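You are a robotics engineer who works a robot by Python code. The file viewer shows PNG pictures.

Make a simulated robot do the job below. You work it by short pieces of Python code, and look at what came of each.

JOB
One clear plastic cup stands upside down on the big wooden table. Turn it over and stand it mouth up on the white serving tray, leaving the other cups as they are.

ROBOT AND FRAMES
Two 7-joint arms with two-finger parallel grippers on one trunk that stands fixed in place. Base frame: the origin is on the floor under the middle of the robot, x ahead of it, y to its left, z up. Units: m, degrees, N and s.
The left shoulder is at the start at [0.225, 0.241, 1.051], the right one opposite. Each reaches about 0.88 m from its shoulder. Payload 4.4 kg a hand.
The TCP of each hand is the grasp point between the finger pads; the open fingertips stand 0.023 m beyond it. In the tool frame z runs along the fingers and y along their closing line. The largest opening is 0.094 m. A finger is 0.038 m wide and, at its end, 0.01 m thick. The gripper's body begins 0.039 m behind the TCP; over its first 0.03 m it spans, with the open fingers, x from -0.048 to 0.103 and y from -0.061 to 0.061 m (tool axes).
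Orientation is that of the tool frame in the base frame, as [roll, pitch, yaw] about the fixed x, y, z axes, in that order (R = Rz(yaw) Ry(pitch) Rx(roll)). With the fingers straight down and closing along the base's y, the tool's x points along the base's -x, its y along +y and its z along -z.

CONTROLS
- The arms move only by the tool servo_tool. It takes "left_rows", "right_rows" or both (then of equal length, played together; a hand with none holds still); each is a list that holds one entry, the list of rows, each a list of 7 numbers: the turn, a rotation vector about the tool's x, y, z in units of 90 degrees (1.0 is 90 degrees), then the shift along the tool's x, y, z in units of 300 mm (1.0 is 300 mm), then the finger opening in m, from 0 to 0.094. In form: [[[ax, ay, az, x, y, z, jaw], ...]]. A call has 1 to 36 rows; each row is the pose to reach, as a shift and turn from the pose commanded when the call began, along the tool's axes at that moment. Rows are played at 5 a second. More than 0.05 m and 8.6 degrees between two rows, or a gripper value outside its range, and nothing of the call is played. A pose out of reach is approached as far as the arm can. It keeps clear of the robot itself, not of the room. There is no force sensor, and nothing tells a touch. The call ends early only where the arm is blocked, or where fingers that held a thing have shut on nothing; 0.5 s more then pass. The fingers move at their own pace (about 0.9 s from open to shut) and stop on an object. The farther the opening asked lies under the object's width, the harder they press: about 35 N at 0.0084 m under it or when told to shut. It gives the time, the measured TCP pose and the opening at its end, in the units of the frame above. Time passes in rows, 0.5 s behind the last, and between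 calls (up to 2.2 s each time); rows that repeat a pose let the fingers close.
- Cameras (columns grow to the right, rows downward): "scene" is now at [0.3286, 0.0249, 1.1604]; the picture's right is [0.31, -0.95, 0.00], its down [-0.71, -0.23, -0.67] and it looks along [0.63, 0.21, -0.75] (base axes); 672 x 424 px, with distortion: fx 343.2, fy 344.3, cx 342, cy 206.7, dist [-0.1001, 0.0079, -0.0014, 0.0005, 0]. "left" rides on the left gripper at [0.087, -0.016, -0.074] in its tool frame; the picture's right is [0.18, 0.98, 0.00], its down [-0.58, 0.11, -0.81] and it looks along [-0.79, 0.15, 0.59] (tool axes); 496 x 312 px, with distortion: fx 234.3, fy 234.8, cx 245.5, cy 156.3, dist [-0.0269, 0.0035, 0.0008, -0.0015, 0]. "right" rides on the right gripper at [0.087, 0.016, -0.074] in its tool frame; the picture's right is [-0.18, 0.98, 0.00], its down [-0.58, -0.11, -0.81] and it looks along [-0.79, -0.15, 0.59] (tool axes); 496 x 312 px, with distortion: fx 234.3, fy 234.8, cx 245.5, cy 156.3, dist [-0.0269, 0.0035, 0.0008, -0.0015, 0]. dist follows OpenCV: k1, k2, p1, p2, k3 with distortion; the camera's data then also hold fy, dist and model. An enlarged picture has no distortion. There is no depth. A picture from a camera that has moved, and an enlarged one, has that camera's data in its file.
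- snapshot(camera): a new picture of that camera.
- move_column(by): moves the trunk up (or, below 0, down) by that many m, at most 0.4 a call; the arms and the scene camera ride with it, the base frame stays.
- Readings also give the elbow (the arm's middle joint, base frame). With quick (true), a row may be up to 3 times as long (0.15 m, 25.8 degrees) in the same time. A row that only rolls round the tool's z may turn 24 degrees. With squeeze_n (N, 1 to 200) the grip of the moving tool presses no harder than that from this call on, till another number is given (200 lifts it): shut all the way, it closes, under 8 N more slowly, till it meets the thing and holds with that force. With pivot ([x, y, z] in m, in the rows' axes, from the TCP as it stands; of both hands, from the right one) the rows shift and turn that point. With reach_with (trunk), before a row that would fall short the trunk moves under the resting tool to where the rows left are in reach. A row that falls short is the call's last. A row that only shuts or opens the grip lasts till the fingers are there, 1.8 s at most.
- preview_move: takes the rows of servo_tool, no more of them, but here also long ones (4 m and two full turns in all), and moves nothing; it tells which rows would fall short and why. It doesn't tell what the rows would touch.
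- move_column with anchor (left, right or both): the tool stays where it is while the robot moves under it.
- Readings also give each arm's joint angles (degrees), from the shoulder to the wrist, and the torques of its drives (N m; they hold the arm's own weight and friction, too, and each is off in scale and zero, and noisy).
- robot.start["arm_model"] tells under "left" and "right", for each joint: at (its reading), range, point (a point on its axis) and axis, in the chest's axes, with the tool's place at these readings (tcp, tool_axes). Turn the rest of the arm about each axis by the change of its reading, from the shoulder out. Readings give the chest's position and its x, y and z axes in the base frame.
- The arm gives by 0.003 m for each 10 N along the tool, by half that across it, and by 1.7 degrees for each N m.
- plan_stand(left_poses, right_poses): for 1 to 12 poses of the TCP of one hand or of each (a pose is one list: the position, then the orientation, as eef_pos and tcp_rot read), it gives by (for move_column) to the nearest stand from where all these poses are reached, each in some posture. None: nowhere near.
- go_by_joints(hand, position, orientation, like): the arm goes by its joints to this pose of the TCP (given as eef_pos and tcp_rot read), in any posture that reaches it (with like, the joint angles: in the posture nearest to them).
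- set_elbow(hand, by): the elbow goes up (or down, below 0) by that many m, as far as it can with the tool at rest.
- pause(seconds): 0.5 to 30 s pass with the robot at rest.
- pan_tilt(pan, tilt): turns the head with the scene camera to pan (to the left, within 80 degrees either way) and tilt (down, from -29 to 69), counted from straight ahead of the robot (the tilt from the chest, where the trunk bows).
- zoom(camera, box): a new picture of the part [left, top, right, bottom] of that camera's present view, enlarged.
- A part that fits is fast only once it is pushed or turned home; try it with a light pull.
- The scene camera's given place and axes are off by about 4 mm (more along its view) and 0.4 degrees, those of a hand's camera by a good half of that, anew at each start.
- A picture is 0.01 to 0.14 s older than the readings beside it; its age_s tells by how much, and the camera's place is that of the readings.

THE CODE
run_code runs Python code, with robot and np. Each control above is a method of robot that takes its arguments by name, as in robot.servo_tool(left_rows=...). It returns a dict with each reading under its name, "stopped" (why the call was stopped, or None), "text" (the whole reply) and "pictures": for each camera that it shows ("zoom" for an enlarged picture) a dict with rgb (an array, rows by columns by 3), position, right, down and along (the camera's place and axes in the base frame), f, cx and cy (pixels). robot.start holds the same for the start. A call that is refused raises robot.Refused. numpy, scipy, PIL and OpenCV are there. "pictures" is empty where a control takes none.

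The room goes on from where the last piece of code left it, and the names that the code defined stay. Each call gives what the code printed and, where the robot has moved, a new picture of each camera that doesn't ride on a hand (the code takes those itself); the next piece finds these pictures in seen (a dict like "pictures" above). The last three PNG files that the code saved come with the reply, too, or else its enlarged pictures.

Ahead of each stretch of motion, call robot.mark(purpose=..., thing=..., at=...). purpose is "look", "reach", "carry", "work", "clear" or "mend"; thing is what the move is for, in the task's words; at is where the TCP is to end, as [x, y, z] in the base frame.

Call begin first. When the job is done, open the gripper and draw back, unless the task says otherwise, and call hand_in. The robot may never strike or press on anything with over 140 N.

Request:
begin()

```text
The code runs in /workdir/runs/start0.
clock: 0.0
left_eef_pos: [0.4642, 0.3483, 1.005]
left_tcp_rot: [180.0, 0.0, 179.9]
left_gripper_width: 0.0939
left_joint angles: [64.9, 146.5, -30.1, 143.6, 128.4, -58.8, 32.5]
left_joint torques: [4.1, 11.03, 5.38, -5.63, -0.06, 0.0, 0.06]
left_elbow: [0.19, 0.4929, 1.3289]
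right_eef_pos: [0.5994, -0.3936, 1.0229]
right_tcp_rot: [-180.0, 0.0, 180.0]
right_gripper_width: 0.0939
right_joint angles: [65.4, 109.2, -15.9, 117.9, -70.9, 92.8, -140.5]
right_joint torques: [10.52, 19.48, 6.81, -3.13, 0.07, 0.04, -0.06]
right_elbow: [0.3171, -0.5893, 1.1589]
trunk travel left (down, up): [-0.075, 0.313]
chest position: [0.1846, 0.0008, 1.0659]
chest axes: [[0.8014, 0.0, -0.5982], [0.0, 1.0, 0.0], [0.5982, 0.0, 0.8014]]
head pan, tilt: [18.3, 48.3]
at 0 s; pictures: scene
```

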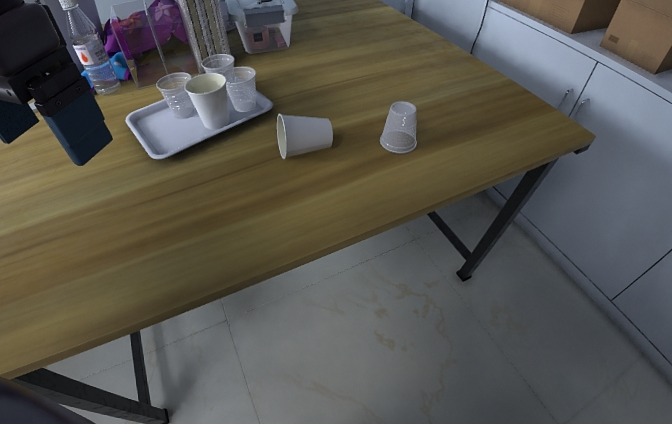

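```python
import json
from PIL import Image
s=robot.start
print({k:(v if k not in('pictures',) else None) for k,v in s.items()})
p=s['pictures']['scene']; print({k:v for k,v in p.items() if k!='rgb'})
z=robot.zoom(camera='scene',box=[110,30,290,170])
print(z['text'])
z1=z
z2=robot.zoom(camera='scene',box=[350,85,450,165])
print({k:v for k,v in z2['pictures']['zoom'].items() if k!='rgb'}, z2['pictures']['zoom']['rgb'].shape)
```

```text
{'stopped': None, 'text': 'clock: 0.0\nleft_eef_pos: [0.4642, 0.3483, 1.005]\nleft_tcp_rot: [180.0, 0.0, 179.9]\nleft_gripper_width: 0.0939\nleft_joint angles: [64.9, 146.5, -30.1, 143.6, 128.4, -58.8, 32.5]\nleft_joint torques: [4.1, 11.03, 5.38, -5.63, -0.06, 0.0, 0.06]\nleft_elbow: [0.19, 0.4929, 1.3289]\nright_eef_pos: [0.5994, -0.3936, 1.0229]\nright_tcp_rot: [-180.0, 0.0, 180.0]\nright_gripper_width: 0.0939\nright_joint angles: [65.4, 109.2, -15.9, 117.9, -70.9, 92.8, -140.5]\nright_joint torques: [10.52, 19.48, 6.81, -3.13, 0.07, 0.04, -0.06]\nright_elbow: [0.3171, -0.5893, 1.1589]\ntrunk travel left (down, up): [-0.075, 0.313]\nchest position: [0.1846, 0.0008, 1.0659]\nchest axes: [[0.8014, 0.0, -0.5982], [0.0, 1.0, 0.0], [0.5982, 0.0, 0.8014]]\nhead pan, tilt: [18.3, 48.3]', 'clock': 0.0, 'left_eef_pos': [0.4642, 0.3483, 1.005], 'left_tcp_rot': [180.0, 0.0, 179.9], 'left_gripper_width': 0.0939, 'left_joint angles': [64.9, 146.5, -30.1, 143.6, 128.4, -58.8, 32.5], 'left_joint torques': [4.1, 11.03, 5.38, -5.63, -0.06, 0.0, 0.06], 'left_elbow': [0.19, 0.4929, 1.3289], 'right_eef_pos': [0.5994, -0.3936, 1.0229], 'right_tcp_rot': [-180.0, 0.0, 180.0], 'right_gripper_width': 0.0939, 'right_joint angles': [65.4, 109.2, -15.9, 117.9, -70.9, 92.8, -140.5], 'right_joint torques': [10.52, 19.48, 6.81, -3.13, 0.07, 0.04, -0.06], 'right_elbow':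 [0.3171, -0.5893, 1.1589], 'trunk travel left (down, up)': [-0.075, 0.313], 'chest position': [0.1846, 0.0008, 1.0659], 'chest axes': [[0.8014, 0.0, -0.5982], [0.0, 1.0, 0.0], [0.5982, 0.0, 0.8014]], 'head pan, tilt': [18.3, 48.3], 'pictures': None, 'arm_model': {'left': {'at': [64.91, 146.52, -30.1, 143.58, 128.38, -58.77, 32.46], 'range': [[-66.0, 170.0], [-23.0, 147.0], [-147.0, 147.0], [2.0, 144.0], [-164.0, 164.0], [-115.0, 115.0], [-172.0, 172.0]], 'point': [[0.02, 0.1708, 0.0], [0.0398, 0.2411, 0.012], [-0.0247, 0.3151, 0.0665], [-0.1524, 0.4918, 0.2155], [-0.0466, 0.4565, 0.2439], [0.1621, 0.3487, 0.2477], [0.195, 0.3487, 0.2036]], 'axis': [[0.0, -0.9553, -0.2955], [0.4241, -0.2676, 0.8652], [0.5741, -0.6595, -0.4854], [0.3933, 0.742, -0.543], [-0.8883, 0.459, -0.0163], [-0.4301, -0.8438, -0.321], [-0.5982, 0.0001, 0.8013]], 'slides': [False, False, False, False, False, False, False], 'tcp': [0.259, 0.3487, 0.1179], 'tool_axes': [[-0.8013, 0.0001, -0.5982], [0.0001, 1.0, 0.0], [0.5982, -0.0001, -0.8013]]}, 'right': {'at': [65.39, 109.16, -15.85, 117.92, -70.86, 92.81, -140.45], 'range': [[-66.0, 170.0], [-23.0, 147.0], [-147.0, 147.0], [2.0, 144.0], [-164.0, 164.0], [-115.0, 115.0], [-172.0, 172.0]], 'point': [[0.02, -0.1708, 0.0], [0.0399, -0.241, 0.0122], [0.0364, -0.3478, 0.0469], [0.0487, -0.5901, 0.151], [0.1225, -0.5431, 0.2258], [0.2607, -0.3937, 0.3433], [0.2936, -0.3937, 0.2992]], 'axis': [[0.0, -0.9553, 0.2955], [-0.4164, -0.2687, -0.8686], [-0.0313, -0.9505, 0.309], [-0.7603, 0.2233, 0.61], [0.5879, 0.6359, 0.5], [-0.5102, 0.7712, -0.3808], [0.5981, 0.0001, -0.8014]], 'slides': [False, False, False, False, False, False, False], 'tcp': [0.3576, -0.3937, 0.2135], 'tool_axes': [[-0.8014, 0.0001, -0.5981], [0.0, 1.0, 0.0001], [0.5981, 0.0001, -0.8014]]}}}
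{'position': array([0.3286, 0.0249, 1.1604]), 'right': array([ 0.3143, -0.9493,  0.    ]), 'down': array([-0.7088, -0.2347, -0.6652]), 'along': array([ 0.6315,  0.2091, -0.7467]), 'f': 343.2, 'cx': 342.0, 'cy': 206.7, 'fy': 344.3, 'dist': array([-0.1001,  0.0079, -0.0014,  0.0005,  0.    ]), 'model': 'radial', 'age_s': 0.039}
2.74 times; it has an f, cx and cy of its own
{'position': array([0.3286, 0.0249, 1.1604]), 'right': array([ 0.3143, -0.9493,  0.    ]), 'down': array([-0.7088, -0.2347, -0.6652]), 'along': array([ 0.6315,  0.2091, -0.7467]), 'f': 1761.4, 'cx': 32.4, 'cy': 635.8, 'age_s': 0.039} (422, 672, 3)
at 0 s; pictures: 002_zoom.png, 003_zoom.png
```

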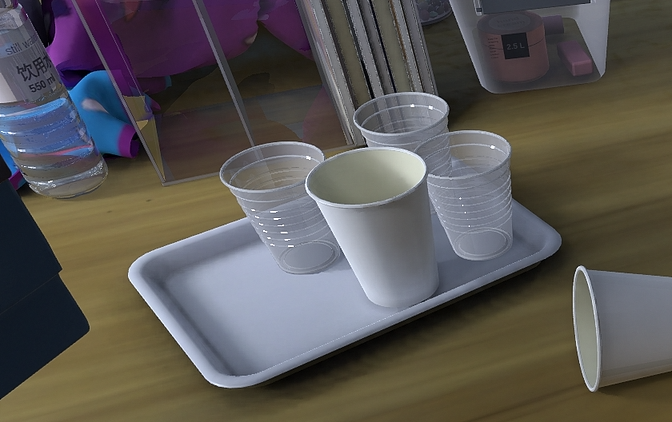

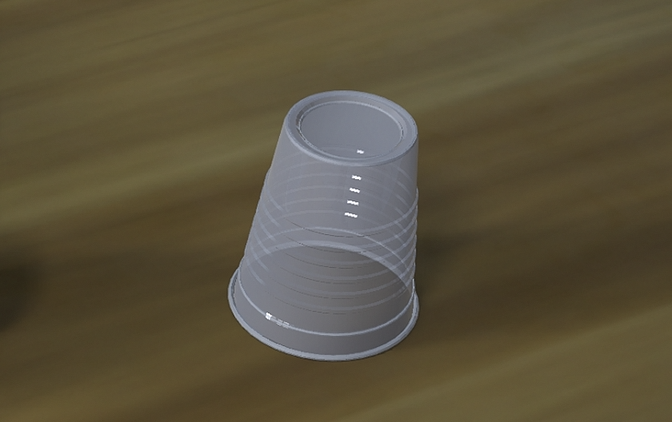

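```python
L=robot.snapshot(camera='left')['pictures']['left']; Rr=robot.snapshot(camera='right')['pictures']['right']
S=robot.snapshot(camera='scene')['pictures']['scene']
for n,p in (('L',L),('R',Rr),('S',S)):
    print({k:v for k,v in p.items() if k!='rgb'})
    im=Image.fromarray(p['rgb']); im.resize((im.width*2,im.height*2),Image.LANCZOS).save(n+'0.png')
```

```text
{'position': array([0.3766, 0.333 , 1.0792]), 'right': array([-1.842e-01,  9.829e-01, -7.000e-04]), 'down': array([0.5809, 0.1094, 0.8066]), 'along': array([ 0.7928,  0.1483, -0.5911]), 'f': 234.3, 'cx': 245.5, 'cy': 156.3, 'fy': 234.8, 'dist': array([-0.0269,  0.0035,  0.0008, -0.0015,  0.    ]), 'model': 'radial', 'age_s': 0.023}
{'position': array([ 0.5137, -0.3759,  1.0966]), 'right': array([ 0.1843,  0.9829, -0.0014]), 'down': array([ 0.5813, -0.1078,  0.8065]), 'along': array([ 0.7925, -0.1495, -0.5913]), 'f': 234.3, 'cx': 245.5, 'cy': 156.3, 'fy': 234.8, 'dist': array([-0.0269,  0.0035,  0.0008, -0.0015,  0.    ]), 'model': 'radial', 'age_s': 0.016}
{'position': array([0.3286, 0.0249, 1.1604]), 'right': array([ 0.3143, -0.9493,  0.    ]), 'down': array([-0.7088, -0.2347, -0.6652]), 'along': array([ 0.6315,  0.2091, -0.7467]), 'f': 343.2, 'cx': 342.0, 'cy': 206.7, 'fy': 344.3, 'dist': array([-0.1001,  0.0079, -0.0014,  0.0005,  0.    ]), 'model': 'radial', 'age_s': 0.039}
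at 0 s; pictures: L0.png, R0.png, S0.png
```

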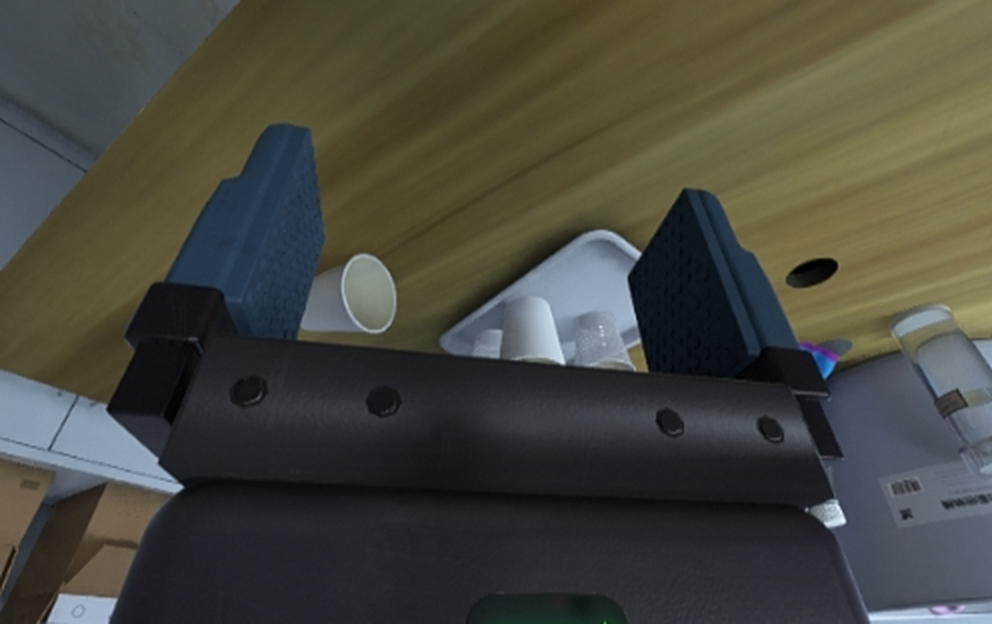

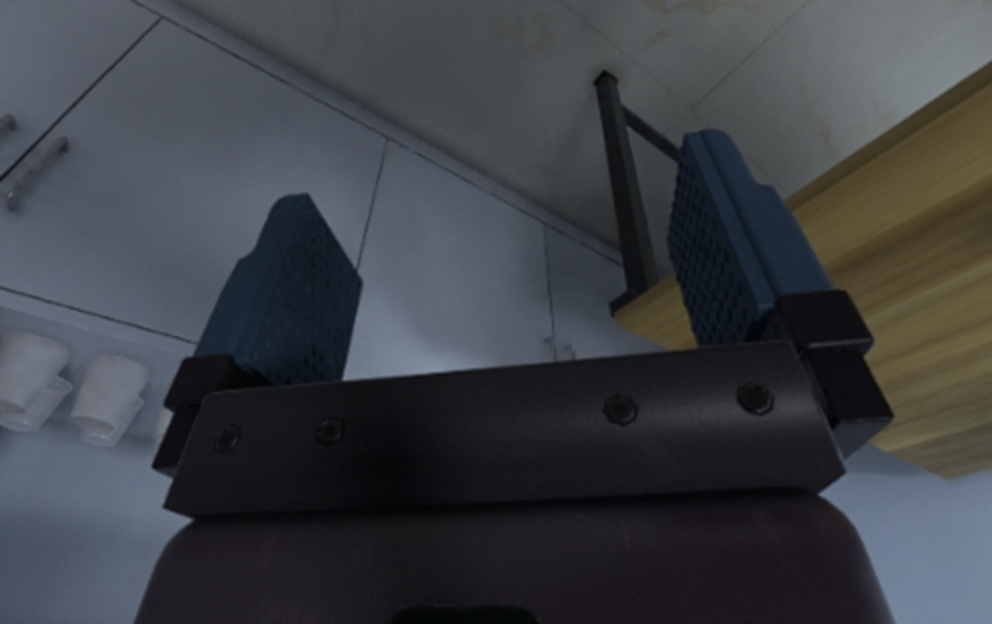

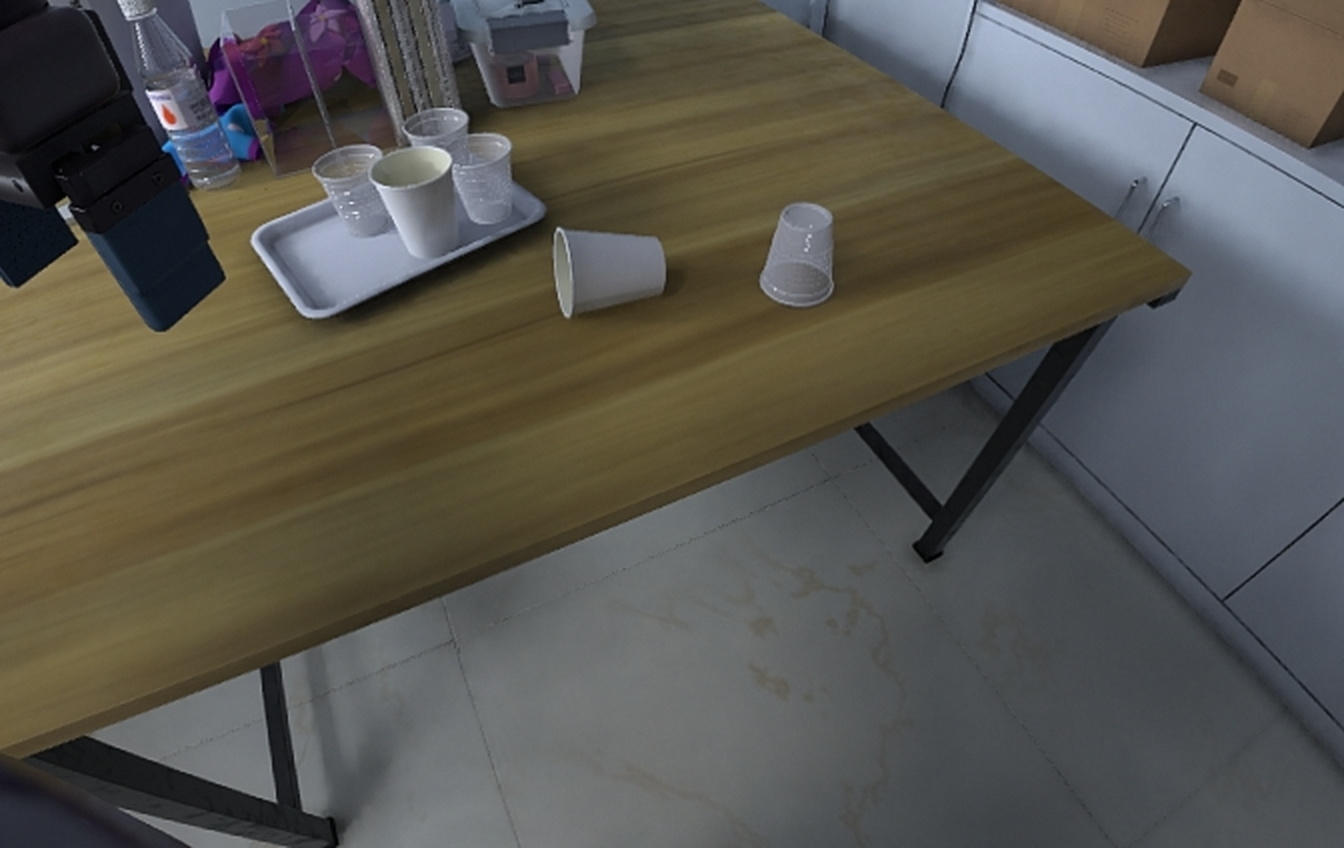

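```python
import cv2
def ray(p,u,v):
    f=p['f']; fy=p.get('fy',f)
    K=np.array([[f,0,p['cx']],[0,fy,p['cy']],[0,0,1.]])
    d=np.array(p.get('dist',np.zeros(5)),float)
    xy=cv2.undistortPointsIter(np.array([[[u,v]]],float),K,d,None,None,(3,100,1e-10))[0,0]
    r=xy[0]*np.array(p['right'])+xy[1]*np.array(p['down'])+np.array(p['along'])
    return np.array(p['position'],float), r/np.linalg.norm(r)
def proj(p,X):
    X=np.atleast_2d(np.array(X,float))-p['position']
    c=np.stack([X@p['right'],X@p['down'],X@p['along']],1)
    f=p['f']; fy=p.get('fy',f)
    K=np.array([[f,0,p['cx']],[0,fy,p['cy']],[0,0,1.]])
    d=np.array(p.get('dist',np.zeros(5)),float)
    return cv2.projectPoints(c,np.zeros(3),np.zeros(3),K,d)[0][:,0]
def onz(p,u,v,z):
    o,r=ray(p,u,v); return o+r*(z-o[2])/r[2]
def tri(*rs):
    A=np.zeros((3,3));b=np.zeros(3)
    for o,r in rs:
        M=np.eye(3)-np.outer(r,r);A+=M;b+=M@o
    X=np.linalg.solve(A,b)
    return X,[np.linalg.norm(np.cross(X-o,r)) for o,r in rs]
zL1=robot.zoom(camera='left',box=[140,100,240,180])['pictures']['zoom']
zL2=robot.zoom(camera='left',box=[210,100,340,195])['pictures']['zoom']
zS3=robot.zoom(camera='scene',box=[255,95,355,175])['pictures']['zoom']
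zS1=z1['pictures']['zoom']; zS2=z2['pictures']['zoom']
print(tri(ray(S,595,136.5),ray(Rr,307.5,159)))
print(tri(ray(S,464,280),ray(Rr,303,35)))
```

```text
(array([ 1.03313843, -0.3081726 ,  0.74438184]), [np.float64(0.0037492023941871695), np.float64(0.0037492023941871895)])
(array([ 1.08709473, -0.21384575,  0.0143868 ]), [np.float64(0.0018723726601913495), np.float64(0.001872372660190993)])
at 0 s; pictures: 007_zoom.png, 008_zoom.png, 009_zoom.png
```

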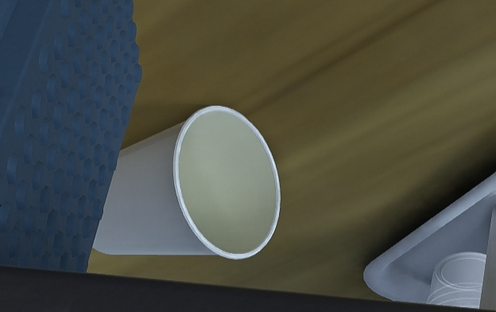

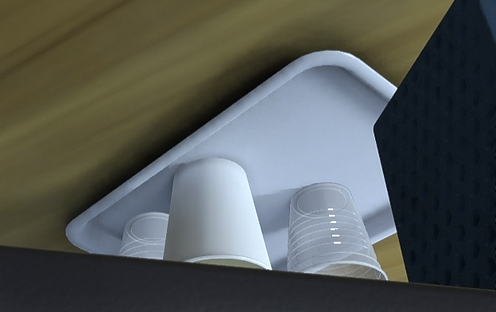

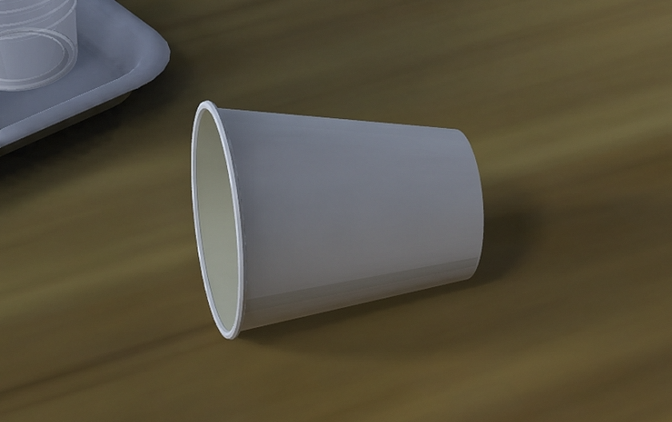

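```python
from scipy.optimize import least_squares
from scipy.spatial.transform import Rotation as Rot
def circ(c,n,r,N=720):
    n=np.array(n,float);n/=np.linalg.norm(n)
    a=np.cross(n,[1,0,0.01]);a/=np.linalg.norm(a);b=np.cross(n,a)
    t=np.linspace(0,2*np.pi,N,endpoint=False)
    return np.array(c)+r*(np.outer(np.cos(t),a)+np.outer(np.sin(t),b))
def cres(p,pts,C):
    q=proj(p,C).astype(np.float32).reshape(-1,1,2)
    return [cv2.pointPolygonTest(q,(float(u),float(v)),True) for u,v in pts]
pa=[(217,105),(173.5,170),(281.5,200),(238,259.5),(188,120),(259,131),(190,227),(271,240)]
pb=[(207,100),(191.5,170),(244.5,260),(231,339),(230,155),(204,285)]
c0,e=tri(ray(zL1,227,182),ray(zS3,218,220));print(c0,e)
def f(x):
    n=[np.cos(x[3])*np.cos(x[4]),np.sin(x[3])*np.cos(x[4]),np.sin(x[4])]
    C=circ(x[:3],n,x[5]); return cres(zL1,pa,C)+cres(zS3,pb,C)
r=least_squares(f,list(c0)+[2.1,0.1,0.04],diff_step=1e-3,x_scale=[.01,.01,.01,.1,.1,.01]);print(r.x,np.round(r.fun,1),'low',r.x[2]-r.x[5]*np.cos(r.x[4]))
# base of clear cup on tray
print(tri(ray(zL2,321,198),ray(zS1,307,254)))
print(tri(ray(zL2,151,226),ray(zS1,483,243)))
```

```text
[0.7615905  0.28059897 0.78980631] [np.float64(0.0037913594429238276), np.float64(0.003791359442923889)]
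[0.76357872 0.2824376  0.78667698 2.19086975 0.17335363 0.04188257] [-2.1  0.9  0.6  8.3 -2.   0.7  5.1  2.5 -7.5 -2.7 -4.6  4.8 -1.7  2.4] low 0.7454221451414584
(array([0.8150584 , 0.54412792, 0.75592136]), [np.float64(0.007225082333527645), np.float64(0.007225082333527659)])
(array([0.87476015, 0.42668447, 0.75488133]), [np.float64(0.005696847378605619), np.float64(0.0056968473786056404)])
at 0 s; pictures: none, as the robot has not moved
```

```python
ZT=0.745
rim=[(228,293),(234,316),(260,341),(300,357),(335,360.5),(375,354),(405,336),(419.5,305),(236,271)]
top=[(286.5,122),(300,100),(340,90),(385,98),(411,116),(418,135),(400,158),(365,166),(320,158),(294,139)]
for zt in (0.74,0.745,0.75):
    def f(x):
        return cres(zS2,rim,circ([x[0],x[1],zt+0.0015],[0,0,1],x[2]))+cres(zS2,top,circ([x[0],x[1],zt+x[4]],[0,0,1],x[3]))
    c=onz(zS2,324,300,zt)
    r=least_squares(f,[c[0],c[1],.035,.023,.08],diff_step=1e-3);print(zt,r.x,np.round(r.fun,1))
print('tray rim')
for u,v in [(128,270),(135,259),(245,218),(170,337),(212,383),(232,388),(265,378),(400,320),(555,253),(562,240),(550,226),(515,201)]:
    print((u,v),onz(zS1,u,v,ZT+0.018).round(3))
print('tray floor')
for u,v in [(175,285),(243,362),(250,245),(340,322)]:
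    print((u,v),onz(zS1,u,v,ZT+0.003).round(3))
print('cups base',[onz(zS1,u,v,ZT+0.005).round(3) for u,v in [(307,254),(401,283),(483,243)]])
print('cups top',[onz(zS1,u,v,ZT+0.08).round(3) for u,v in [(272,166),(400,113),(465,154)]],onz(zS1,366,177,ZT+0.1))
print('table edge',[onz(S,u,v,ZT).round(3) for u,v in [(0,374),(300,261),(595,136),(385,2)]])
print('paper cup base',onz(zS3,470,203,ZT+0.028))
print('bottle',onz(zS1,70,178,ZT),'box',onz(zS1,165,185,ZT),onz(zS1,350,148,ZT))
```

```text
0.74 [0.88253076 0.09020511 0.03662071 0.02331064 0.07660563] [-0.8 -0.9 -0.7 -0.7 -0.2  0.6  2.2  1.2 -1.   2.2 -0.6 -0.9 -0.4  0.3
 -0.5 -2.2 -1.8 -0.2  2.6]
0.745 [0.87591912 0.08942566 0.03618364 0.02303246 0.07570913] [-0.8 -0.9 -0.7 -0.7 -0.2  0.6  2.2  1.2 -1.   2.2 -0.6 -0.9 -0.4  0.3
 -0.5 -2.2 -1.8 -0.2  2.6]
0.75 [0.86930734 0.08864612 0.0357465  0.02275417 0.07481268] [-0.8 -0.9 -0.7 -0.7 -0.2  0.6  2.2  1.2 -1.   2.2 -0.6 -0.9 -0.4  0.3
 -0.5 -2.2 -1.8 -0.2  2.6]
tray rim
(128, 270) [0.758 0.656 0.763]
(135, 259) [0.771 0.662 0.763]
(245, 218) [0.846 0.621 0.763]
(170, 337) [0.701 0.57  0.763]
(212, 383) [0.67  0.509 0.763]
(232, 388) [0.67  0.494 0.763]
(265, 378) [0.685 0.48  0.763]
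(400, 320) [0.768 0.43  0.763]
(555, 253) [0.878 0.365 0.763]
(562, 240) [0.896 0.368 0.763]
(550, 226) [0.911 0.386 0.763]
(515, 201) [0.937 0.43  0.763]
tray floor
(175, 285) [0.769 0.632 0.748]
(243, 362) [0.708 0.522 0.748]
(250, 245) [0.833 0.614 0.748]
(340, 322) [0.768 0.486 0.748]
cups base [array([0.834, 0.56 , 0.75 ]), array([0.823, 0.468, 0.75 ]), array([0.891, 0.437, 0.75 ])]
cups top [array([0.83 , 0.556, 0.825]), array([0.932, 0.515, 0.825]), array([0.89 , 0.433, 0.825])] [0.80768418 0.45543471 0.845     ]
table edge [array([0.275, 0.462, 0.745]), array([0.563, 0.166, 0.745]), array([ 1.041, -0.31 ,  0.745]), array([1.698, 0.309, 0.745])]
paper cup base [0.82511083 0.21264764 0.773     ]
bottle [0.87641933 0.83755857 0.745     ] box [0.89272089 0.74983203 0.745     ] [1.00065879 0.63622278 0.745     ]
at 0 s; pictures: none, as the robot has not moved
```

```python
from scipy.spatial.transform import Slerp
def Rof(rpy): return Rot.from_euler('xyz',rpy,degrees=True).as_matrix()
def rpy(R): return Rot.from_matrix(R).as_euler('xyz',degrees=True)
def Rz(a): return Rot.from_euler('z',a,degrees=True).as_matrix()
def Rdown(al,psi):
    a,p=np.radians([al,psi]); z=np.array([np.sin(a)*np.cos(p),np.sin(a)*np.sin(p),-np.cos(a)]); y=np.array([-np.sin(p),np.cos(p),0]); return np.stack([np.cross(y,z),y,z],1)
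def Rhor(az,ysign):
    a=np.radians(az); z=np.array([np.cos(a),np.sin(a),0]); y=np.array([0,0,ysign*1.]); return np.stack([np.cross(y,z),y,z],1)
cmd={h:(np.array(s[h+'_eef_pos']),Rof(s[h+'_tcp_rot'])) for h in('left','right')}
def row(h,p,R,j):
    p0,R0=cmd[h]
    return [float(v) for v in list(Rot.from_matrix(R0.T@R).as_rotvec()/(np.pi/2))+list(R0.T@(np.array(p)-p0)/0.3)+[j]]
CUP=np.array([0.876,0.0894,ZT]); HC=0.0757
for al,psi in((30,26),(25,26),(35,26),(30,10)):
    Rg=Rdown(al,psi); g=CUP+[0,0,0.066]
    Rh=Rhor(90-al,1)
    rows=[row('right',g-0.08*Rg[:,2],Rg,.09),row('right',g,Rg,.09),row('right',g+[-0.02,0,0.08],Rg,.09),row('right',[0.68,0.08,0.96],Rh,.09)]
    print(al,psi,robot.preview_move(right_rows=[rows])['text'])
for be in(0,15,25):
    Rh=Rhor(-90+be,-1); Rp=Rdown(be,-10)
    rows=[row('left',np.array([0.68,0.14,0.96])-0.07*Rh[:,2],Rh,.09),row('left',[0.68,0.14,0.96],Rh,.09),row('left',[0.745,0.528,0.92],Rp,.09),row('left',[0.745,0.528,0.82],Rp,.09)]
    r=robot.preview_move(left_rows=[rows]);print(be,r['text'])
print(r)
```

```text
30 26 every row is in reach
25 26 every row is in reach
35 26 every row is in reach
30 10 every row is in reach
0 every row is in reach
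15 left hand would fall short: row 1, 2, 3 (row 1: joint 5 at its end (1 is at the shoulder); short by 0.073 m and 27.0 degrees; another posture of the arm reaches the last pose; with reach_with the robot looks for a place from which the rows are in reach)
25 left hand would fall short: row 1, 2, 3 (row 1: joint 5 at its end (1 is at the shoulder); short by 0.069 m and 26.0 degrees; another posture of the arm reaches the last pose; with reach_with the robot looks for a place from which the rows are in reach)
{'stopped': None, 'text': 'left hand would fall short: row 1, 2, 3 (row 1: joint 5 at its end (1 is at the shoulder); short by 0.069 m and 26.0 degrees; another posture of the arm reaches the last pose; with reach_with the robot looks for a place from which the rows are in reach)', 'left hand would fall short': 'row 1, 2, 3 (row 1: joint 5 at its end (1 is at the shoulder); short by 0.069 m and 26.0 degrees; another posture of the arm reaches the last pose; with reach_with the robot looks for a place from which the rows are in reach)', 'pictures': {}}
at 0 s; pictures: scene
```

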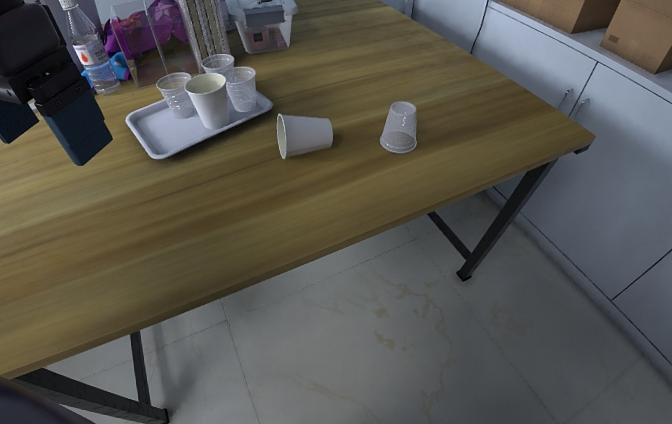

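```python
AM=s['arm_model']; chest=(np.array(s['chest position']),np.array(s['chest axes']).T)
def fk(h,q,pts=False):
    m=AM[h]; R=np.eye(3); t=np.zeros(3); P=[];A=[]
    for i in range(7):
        a=np.array(m['axis'][i]);a=a/np.linalg.norm(a); p=np.array(m['point'][i])
        P.append(chest[0]+chest[1]@(R@p+t));A.append(chest[1]@R@a)
        Ri=Rot.from_rotvec(a*np.radians(q[i]-m['at'][i])).as_matrix()
        t=R@(p-Ri@p)+t; R=R@Ri
    p=chest[0]+chest[1]@(R@np.array(m['tcp'])+t); Rt=chest[1]@R@np.array(m['tool_axes']).T
    return (p,Rt,np.array(P),np.array(A)) if pts else (p,Rt)
def ik(h,q,p,R):
    q=np.array(q,float); rg=np.array(AM[h]['range'])
    for it in range(60):
        pc,Rc,P,A=fk(h,q,True)
        e=np.r_[p-pc,0.3*Rot.from_matrix(R@Rc.T).as_rotvec()]
        if np.linalg.norm(e)<1e-4 and it>3: break
        J=np.r_[np.cross(A,pc-P).T,0.3*A.T]
        Jp=J.T@np.linalg.inv(J@J.T+1e-5*np.eye(6))
        n=(q-rg.mean(1))/(np.diff(rg)[:,0]/2)
        dq=Jp@e+((np.eye(7)-Jp@J)@(-0.02*n**7) if it<3 else 0)
        q=np.clip(q+np.degrees(dq),rg[:,0],rg[:,1])
    return q,np.linalg.norm(e)
def sim(h,q,poses):
    p0,R0=fk(h,q)
    for p,R in poses:
        sl=Slerp([0,1],Rot.from_matrix([R0,R]))
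        for t in np.linspace(0,1,13)[1:]:
            q,e=ik(h,q,p0+(np.array(p)-p0)*t,sl(t).as_matrix())
        P=fk(h,q,True)[2]
        print('  ',q.round(0),round(e,4),'elbow',P[3].round(2),'wrist',P[5].round(2)); p0,R0=np.array(p),R
print(fk('left',s['left_joint angles'])[0],fk('right',s['right_joint angles'])[0])
for az in (90,80,70):
  al,psi=28,26
  Rg=Rdown(al,psi); g=CUP+[0,0,0.066]
  H=np.array([0.68,0.10,0.95]); a=np.array([np.cos(np.radians(az)),np.sin(np.radians(az)),0])
  print(az,'right');sim('right',s['right_joint angles'],[(g-0.08*Rg[:,2],Rg),(g,Rg),(g+[0,0,.06],Rg),(H,Rhor(az-al,1))])
  Rh=Rhor(az-180,-1);Rp=Rdown(0,-10)
  print('left');sim('left',s['left_joint angles'],[(H+0.14*a,Rh),(H+0.06*a,Rh),([0.745,0.528,0.92],Rp),([0.745,0.528,0.82],Rp)])
```

```text
[0.46247205 0.34940197 1.00528887] [ 0.59897785 -0.39325955  1.02305279]
90 right
   [ 108.   30.  -55.   76. -127.   79. -142.] 0.0 elbow [ 0.6  -0.25  0.97] wrist [0.77 0.04 1.02]
   [ 108.   25.  -62.   61. -126.   67. -146.] 0.0 elbow [ 0.59 -0.22  0.96] wrist [0.81 0.06 0.95]
   [ 114.   28.  -64.   64. -120.   70. -145.] 0.0 elbow [ 0.6  -0.22  1.  ] wrist [0.81 0.06 1.01]
   [  70.   25.  -31.  115. -143.   35.  -84.] 0.0 elbow [ 0.46 -0.3   0.77] wrist [ 0.6  -0.04  0.95]
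left
   [ 57.  77. -22. 103. 164. -56.   1.] 0.0001 elbow [0.38 0.57 0.95] wrist [0.68 0.4  0.95]
   [ 62.  66. -22. 108. 148. -48.  14.] 0.0 elbow [0.41 0.53 0.9 ] wrist [0.68 0.32 0.95]
   [ 83.  90. -41.  80.  91. -93.   3.] 0.0 elbow [0.4  0.57 1.07] wrist [0.75 0.53 1.08]
   [ 77.  86. -45.  79.  89. -82.   3.] 0.0 elbow [0.4  0.57 1.03] wrist [0.75 0.53 0.98]
80 right
   [ 108.   30.  -55.   76. -127.   79. -142.] 0.0 elbow [ 0.6  -0.25  0.97] wrist [0.77 0.04 1.02]
   [ 108.   25.  -62.   61. -126.   67. -146.] 0.0 elbow [ 0.59 -0.22  0.96] wrist [0.81 0.06 0.95]
   [ 114.   28.  -64.   64. -120.   70. -145.] 0.0 elbow [ 0.6  -0.22  1.  ] wrist [0.81 0.06 1.01]
   [  68.   20.  -30.  118. -162.   41.  -74.] 0.0 elbow [ 0.45 -0.28  0.75] wrist [ 0.58 -0.03  0.95]
left
   [ 68.  73. -29.  93. 163. -70.   2.] 0.0 elbow [0.42 0.55 0.95] wrist [0.73 0.4  0.95]
   [ 67.  63. -25. 100. 151. -61.  12.] 0.0 elbow [0.44 0.51 0.9 ] wrist [0.72 0.32 0.95]
   [ 83.  90. -42.  80.  91. -92.   3.] 0.0 elbow [0.4  0.57 1.07] wrist [0.75 0.53 1.08]
   [ 77.  86. -46.  79.  89. -82.   3.] 0.0 elbow [0.4  0.57 1.03] wrist [0.75 0.53 0.98]
70 right
   [ 108.   30.  -55.   76. -127.   79. -142.] 0.0 elbow [ 0.6  -0.25  0.97] wrist [0.77 0.04 1.02]
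   [ 108.   25.  -62.   61. -126.   67. -146.] 0.0 elbow [ 0.59 -0.22  0.96] wrist [0.81 0.06 0.95]
   [ 114.   28.  -64.   64. -120.   70. -145.] 0.0 elbow [ 0.6  -0.22  1.  ] wrist [0.81 0.06 1.01]
   [  54.  -18.  -10.  118. -164.   53. -117.] 0.0094 elbow [ 0.3  -0.07  0.72] wrist [ 0.56 -0.01  0.95]
left
   [ 73.  62. -24.  82. 154. -86.   9.] 0.0 elbow [0.46 0.5  0.91] wrist [0.78 0.38 0.95]
   [ 71.  55. -21.  92. 145. -77.  16.] 0.0 elbow [0.46 0.47 0.87] wrist [0.76 0.31 0.95]
   [ 80.  89. -36.  80.  89. -94.   3.] 0.0 elbow [0.4  0.57 1.06] wrist [0.75 0.53 1.08]
   [ 74.  85. -40.  79.  87. -84.   2.] 0.0 elbow [0.4  0.57 1.02] wrist [0.75 0.53 0.98]
at 0 s; pictures: none, as the robot has not moved
```

```python
def ease(n): 
    t=np.arange(1,n+1)/n; return 3*t**2-2*t**3
def bez(P,t):
    P=[np.array(p,float) for p in P]
    while len(P)>1: P=[a+(b-a)*t for a,b in zip(P[:-1],P[1:])]
    return P[0]
def path(h,ctrl,R1,n,j,rw=(0,1),start=None):
    p0,R0=start or cmd[h]; sl=Slerp([0,1],Rot.from_matrix([R0,R1])); out=[]
    for i,t in enumerate(ease(n)):
        u=np.clip(((i+1)/n-rw[0])/(rw[1]-rw[0]),0,1); u=3*u*u-2*u**3
        out.append((bez([p0]+list(ctrl),t),sl(u).as_matrix(),j))
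    return out
def steps(h,ps):
    q=[cmd[h]+(0,)]+ps
    return max(np.linalg.norm(a[0]-b[0]) for a,b in zip(q[:-1],q[1:])),max(np.degrees(Rot.from_matrix(a[1].T@b[1]).magnitude()) for a,b in zip(q[:-1],q[1:]))
def kw(P): return {h+'_rows':[[row(h,*x) for x in ps]] for h,ps in P.items()}
def go(P,**k):
    global last,chest
    r=robot.servo_tool(**kw(P),**k); last=r
    for h,ps in P.items():
        cmd[h]=(np.array(ps[-1][0]),ps[-1][1]) if not r['stopped'] else (np.array(r[h+'_eef_pos']),Rof(r[h+'_tcp_rot']))
        print(h,'aim',np.round(ps[-1][0],4),rpy(ps[-1][1]).round(1))
    if 'chest position' in r: chest=(np.array(r['chest position']),np.array(r['chest axes']).T)
    print(r['stopped']);print(r['text']); return r
AL,PSI=28,26
Rg=Rdown(AL,PSI); g=CUP+[0,0,0.070]; pre=g-0.085*Rg[:,2]
ps=path('right',[[0.72,-0.10,1.0],pre-0.06*Rg[:,2]+[0,-0.02,0],pre],Rg,20,0.094)
print(steps('right',ps)); pv=robot.preview_move(**kw({'right':ps}))['text'];print(pv)
if 'every row' in pv and steps('right',ps)[0]<0.05:
    robot.mark(purpose='reach',thing='upside-down clear plastic cup',at=[float(v) for v in g])
    go({'right':ps})
    R1=robot.snapshot(camera='right')['pictures']['right']
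    im=Image.fromarray(R1['rgb']); im.resize((im.width*2,im.height*2),Image.LANCZOS).save('R1.png')
    print(proj(R1,[CUP,CUP+[0,0,HC]]))
```

```text
(np.float64(0.04862540155184404), np.float64(2.8429054934986215))
every row is in reach
right aim [0.8401 0.0719 0.8901] [ 180.   28. -154.]
None
clock: 4.5
left_eef_pos: [0.4642, 0.3483, 1.005]
left_tcp_rot: [180.0, 0.0, 179.9]
left_gripper_width: 0.0939
left_joint angles: [65.2, 146.7, -30.2, 143.6, 128.5, -58.8, 32.3]
left_joint torques: [4.31, 10.82, 5.09, -5.49, -0.09, 0.07, -0.01]
left_elbow: [0.192, 0.4901, 1.3284]
right_eef_pos: [0.8392, 0.0721, 0.8879]
right_tcp_rot: [179.8, 28.1, -154.1]
right_gripper_width: 0.0939
right_joint angles: [112.0, 33.0, -62.1, 76.9, -121.5, 75.6, -138.6]
right_joint torques: [30.89, 7.19, 7.36, 2.36, -0.3, -0.4, -0.03]
right_elbow: [0.6046, -0.263, 0.998]
right joints allow a turn about the tool's z of: [340.0, -40.0]
trunk travel left (down, up): [-0.075, 0.313]
chest position: [0.1851, -0.001, 1.0647]
chest axes: [[0.8001, 0.0, -0.5998], [0.0, 1.0, 0.0], [0.5998, 0.0, 0.8001]]
head pan, tilt: [18.3, 48.3]
[[235.94330901 -31.84866889]
 [244.98904132  59.07425852]]
at 4 s; pictures: scene, R1.png
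```

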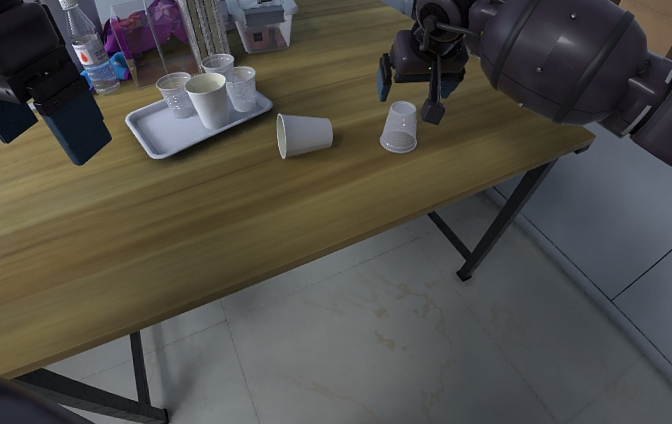

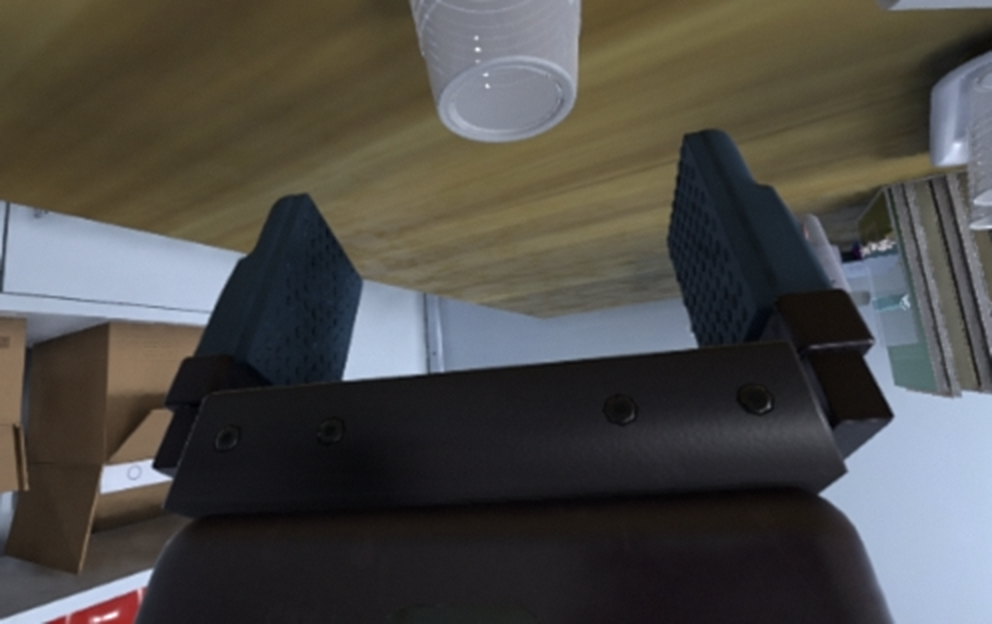

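```python
zR1=robot.zoom(camera='right',box=[185,0,315,82])['pictures']['zoom']
zS4=robot.zoom(camera='scene',box=[345,40,485,160])['pictures']['zoom']
zR2=robot.zoom(camera='right',box=[100,20,420,200])['pictures']['zoom']
pt,Rt=np.array(last['right_eef_pos']),Rof(last['right_tcp_rot'])
tips=[pt+Rt@np.array([x,y,0.023]) for y in(-.047,.047) for x in (.019,-.019)]
print(proj(zR2,tips).round(1));print(proj(zS4,tips).round(1))
print(zS4['position'],zS4['along'],zR1['position'],Rt.T@(zR1['position']-pt))
```

```text
[[ 74.1 132.9]
 [121.1 205. ]
 [367.5  85.5]
 [353.9 175.7]]
[[417.1 222.9]
 [403.  154. ]
 [227.7 236.6]
 [216.3 166.4]]
[0.3291 0.0249 1.1597] [ 0.6315  0.2091 -0.7467] [0.7336 0.0388 0.9122] [ 0.08518153  0.01642582 -0.07297287]
at 4 s; pictures: 022_zoom.png, 023_zoom.png, 024_zoom.png
```

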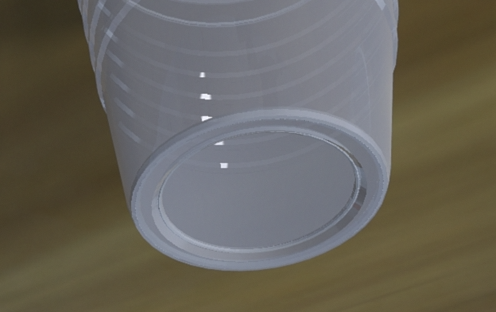

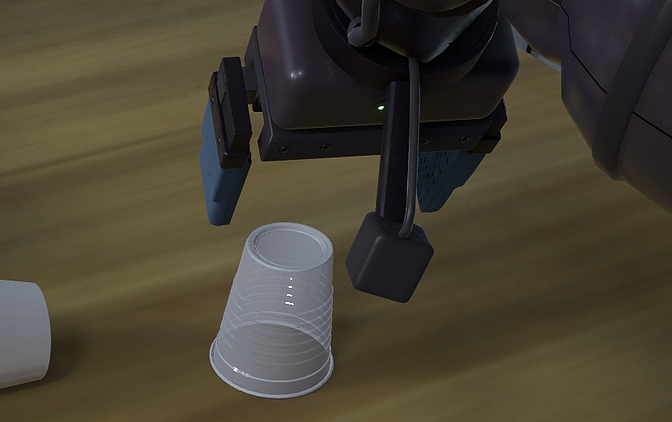

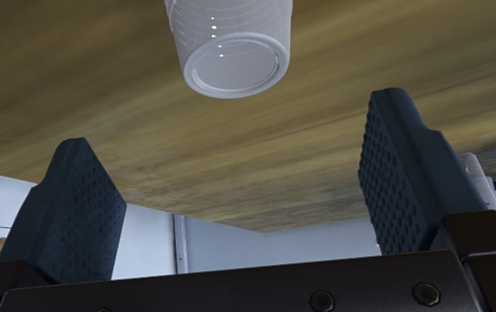

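```python
obs=np.array([(83,138),(126,203),(372,91),(358,173)])
def shifted(p,d): q=dict(p);q['position']=p['position']+d;return q
def f(x):
    T=[pt+Rt@np.array([xx,y,0.023]) for y in(-.047,.047) for xx in (x[3],-x[3])]
    return np.r_[(proj(shifted(zR2,x[:3]),T)-obs).ravel(),x[:3]/0.003]
r=least_squares(f,[0,0,0,.018]);print(r.x,Rt.T@r.x[:3],r.fun.round(1)); dR=r.x[:3]
pb=[(130,208),(142,240),(180,262),(235,271),(300,261),(355,234),(384,200),(390,170),(372,135),(330,114),(280,107),(220,116),(170,141),(140,175)]
for d in (np.zeros(3),dR):
    P=shifted(zR1,d)
    for rad in (0.0225,0.023,0.0235):
        r=least_squares(lambda x:cres(P,pb,circ(x,[0,0,1],rad)),CUP+[0,0,HC],diff_step=1e-4);print(rad,r.x.round(4),np.abs(r.fun).max().round(1))
    print(tri(ray(P,*proj(P,r.x)[0]),ray(zS4,290,246)))
```

```text
[-4.97925733e-04 -2.20040335e-03 -1.53641887e-05  1.75528682e-02] [ 0.0012502  -0.00175961 -0.00065627] [ 0.5 -0.8 -0.8  0.  -0.2  0.4  0.4  0.5 -0.2 -0.7 -0. ]
0.0225 [0.8613 0.0903 0.825 ] 3.6
0.023 [0.8641 0.0914 0.8231] 3.6
0.0235 [0.867  0.0926 0.8211] 3.6
(array([0.85029463, 0.08582672, 0.83461244]), [np.float64(0.0017563077260715448), np.float64(0.0017563077260715205)])
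0.0225 [0.8608 0.0881 0.825 ] 3.6
0.023 [0.8636 0.0892 0.8231] 3.6
0.0235 [0.8665 0.0904 0.8211] 3.6
(array([0.8571585 , 0.08658935, 0.82996956]), [np.float64(0.0020923252854225883), np.float64(0.0020923252854229027)])
at 4 s; pictures: none, as the robot has not moved
```

```python
ZT=0.75;HC=0.0745;CUP=np.array([0.8615,0.088,ZT])
g=CUP+[0,0,0.069]
ps=path('right',[g-0.04*Rg[:,2],g],Rg,6,0.094)
ps=[(p,R,j) for (p,R,_),j in zip(ps,[.094,.090,.086,.082,.078,.074])]
ps.append((g,Rg,0.0))
print(steps('right',ps))
robot.mark(purpose='reach',thing='upside-down clear plastic cup',at=[float(v) for v in g])
go({'right':ps},squeeze_n=6)
R2=robot.snapshot(camera='right')['pictures']['right']
def save(p,n,k=2):
    im=Image.fromarray(p['rgb']); im.resize((int(im.width*k),int(im.height*k)),Image.LANCZOS).save(n)
save(R2,'R2.png')
zS5=robot.zoom(camera='scene',box=[345,60,485,175])['pictures']['zoom'];save(zS5,'zS5.png',1)
```

```text
(np.float64(0.018474031343422556), np.float64(4.679125053426565e-15))
right aim [0.8615 0.088  0.819 ] [ 180.   28. -154.]
None
clock: 10.9
left_eef_pos: [0.4642, 0.3482, 1.005]
left_tcp_rot: [180.0, 0.0, 179.9]
left_gripper_width: 0.0939
left_joint angles: [65.2, 146.7, -30.2, 143.6, 128.5, -58.8, 32.3]
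left_joint torques: [3.96, 10.55, 5.45, -5.65, -0.04, 0.03, 0.04]
left_elbow: [0.192, 0.4901, 1.3284]
right_eef_pos: [0.8607, 0.0874, 0.8177]
right_tcp_rot: [180.0, 28.2, -154.3]
right_gripper_width: 0.0
right_joint angles: [109.3, 27.6, -65.0, 66.6, -124.1, 67.9, -141.7]
right_joint torques: [30.9, 6.59, 6.51, 2.94, -0.26, -0.31, -0.15]
right_elbow: [0.5992, -0.2315, 0.9668]
right joints allow a turn about the tool's z of: [340.0, -30.0]
trunk travel left (down, up): [-0.075, 0.313]
chest position: [0.1851, -0.001, 1.0647]
chest axes: [[0.8001, 0.0, -0.5998], [0.0, 1.0, 0.0], [0.5998, 0.0, 0.8001]]
head pan, tilt: [18.3, 48.3]
at 11 s; pictures: scene, R2.png, zS5.png
```

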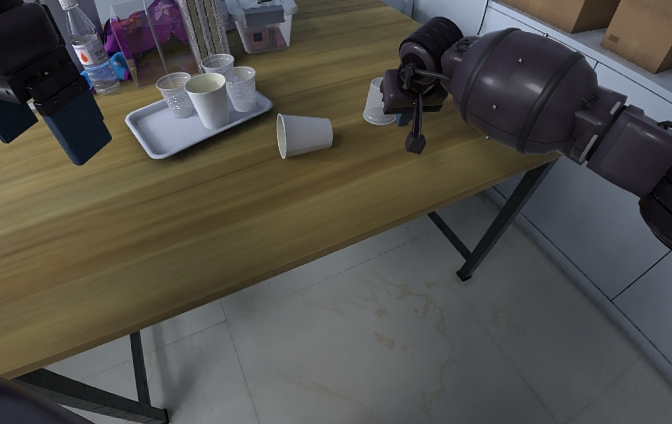

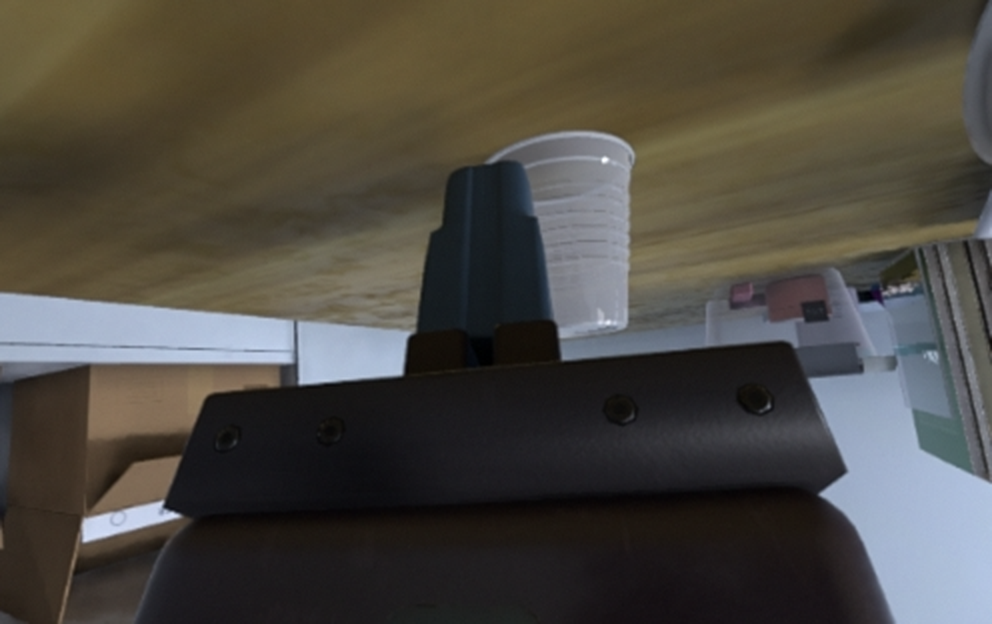

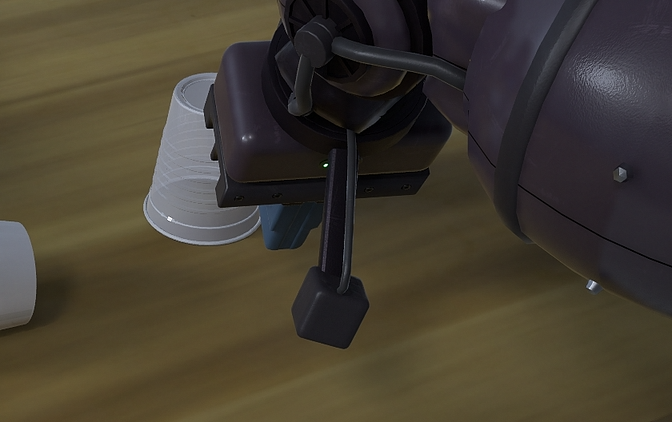

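```python
zR3=robot.zoom(camera='right',box=[205,55,365,180])['pictures']['zoom'];save(zR3,'zR3.png',2)
zS6=robot.zoom(camera='scene',box=[345,68,425,132])['pictures']['zoom'];save(zS6,'zS6.png',1.5)
print({k:v for k,v in zR3.items() if k!='rgb'})
```

```text
{'position': array([0.7549, 0.0552, 0.8421]), 'right': array([-0.2813,  0.9554,  0.089 ]), 'down': array([ 0.1695, -0.0419,  0.9846]), 'along': array([ 0.9445,  0.2921, -0.1501]), 'f': 577.4, 'cx': 148.5, 'cy': 252.7, 'age_s': 0.037}
at 11 s; pictures: zR3.png, zS6.png
```

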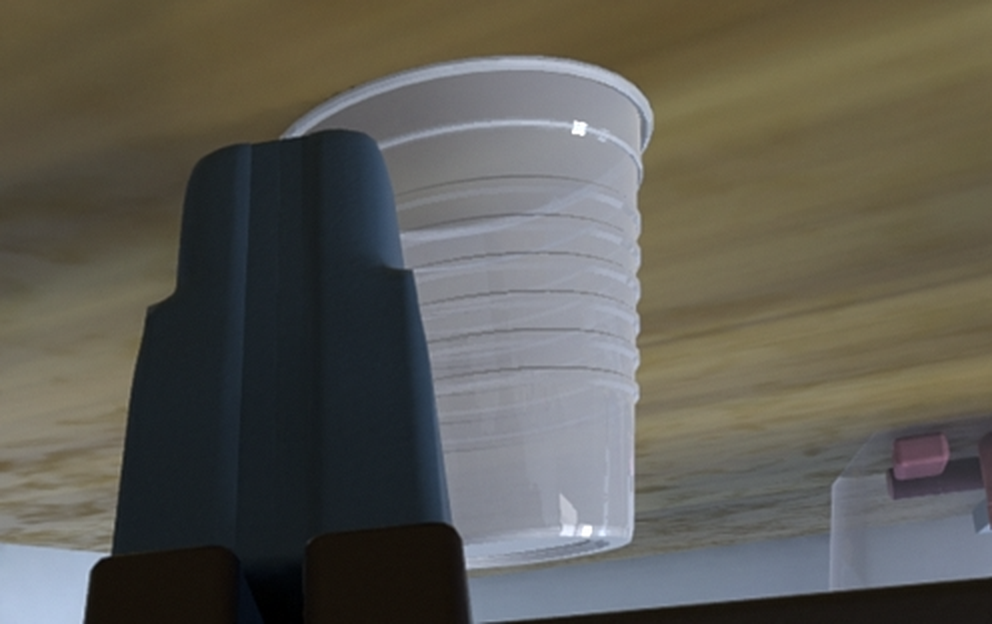

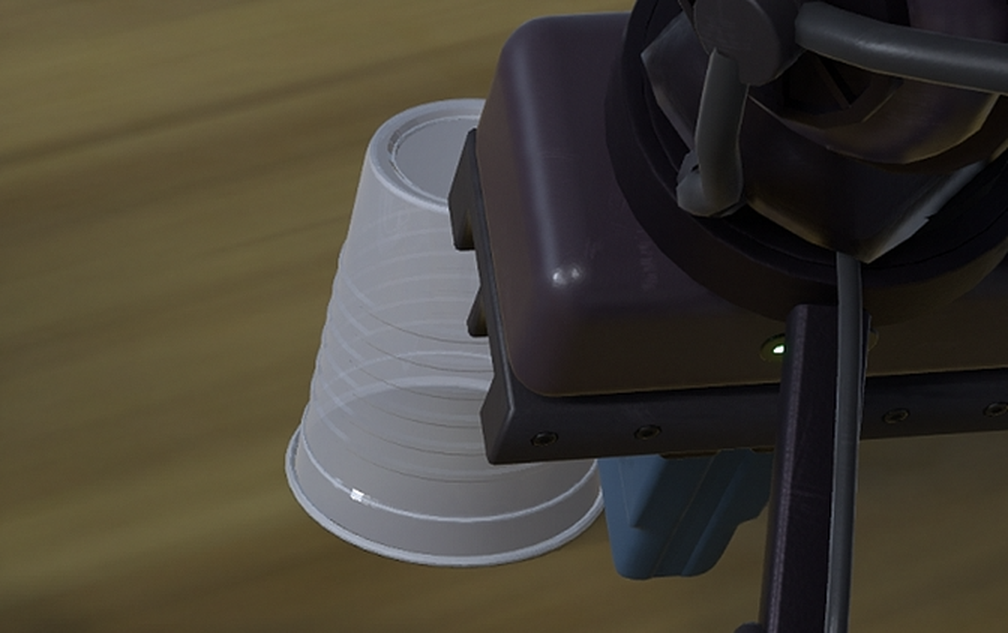

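```python
def sc(pts,k): return [((u+.5)/k-.5,(v+.5)/k-.5) for u,v in pts]
rimR=sc([(281,137),(320,106),(380,77),(450,60),(520,54),(590,63),(635,85),(654,117),(646,148)],2)
topR=sc([(470,569),(520,566),(580,556),(620,547),(633,538)],2)
rimS=sc([(297,430),(285,465),(297,500),(335,536),(400,562),(465,568),(540,555),(585,530),(602,510)],1.5)
topS=sc([(482,99),(440,100),(400,112),(375,135),(368,160),(378,182),(410,203),(445,211)],1.5)
for d in (np.zeros(3),dR):
  for ds in (np.zeros(3),0.003*zS6['down']):
    def f(x):
        A=circ([x[0],x[1],x[2]+.0012],[0,0,1],x[3]);B=circ([x[0],x[1],x[2]+x[5]],[0,0,1],x[4])
        A0=circ([x[6],x[7],x[2]+.0012],[0,0,1],x[3]);B0=circ([x[6],x[7],x[2]+x[5]],[0,0,1],x[4])
        return (cres(shifted(zR3,d),rimR,A)+cres(shifted(zR3,d),topR,B)+cres(shifted(zS6,ds),rimS,A)+cres(shifted(zS6,ds),topS,B)
          +cres(shifted(zS2,ds),rim,A0)+cres(shifted(zS2,ds),top,B0)+list(0.5*np.array(cres(shifted(zR1,d),pb,B0))))
    r=least_squares(f,[.94,.15,.75,.036,.023,.075,.865,.088],diff_step=1e-4);print(r.x.round(4),np.sqrt(np.mean(r.fun**2)).round(2))
  def f(x):
        k=x[3]
        A=circ([x[0],x[1],x[2]+.0012],[0,0,1],.0362*k);B=circ([x[0],x[1],x[2]+.0757*k],[0,0,1],.023*k);B0=circ([x[4],x[5],x[2]+.0757*k],[0,0,1],.023*k)
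        return cres(shifted(zR3,d),rimR,A)+cres(shifted(zR3,d),topR,B)+list(0.5*np.array(cres(shifted(zR1,d),pb,B0)))
  r=least_squares(f,[.94,.15,.75,1,.865,.088],diff_step=1e-4);print('hand only',r.x.round(4),np.sqrt(np.mean(r.fun**2)).round(2))
```

```text
[0.9357 0.1442 0.7527 0.0352 0.0228 0.0746 0.8619 0.0886] 5.86
[0.9315 0.1428 0.7534 0.035  0.0223 0.0741 0.8588 0.0879] 3.19
hand only [0.9273 0.1423 0.7545 0.957  0.8585 0.0892] 2.13
[0.9379 0.1442 0.7512 0.0354 0.0231 0.075  0.8633 0.0881] 5.9
[0.9352 0.1433 0.7511 0.0354 0.0227 0.0744 0.8617 0.0877] 2.92
hand only [0.9268 0.1401 0.7545 0.9569 0.858  0.087 ] 2.13
at 11 s; pictures: none, as the robot has not moved
```

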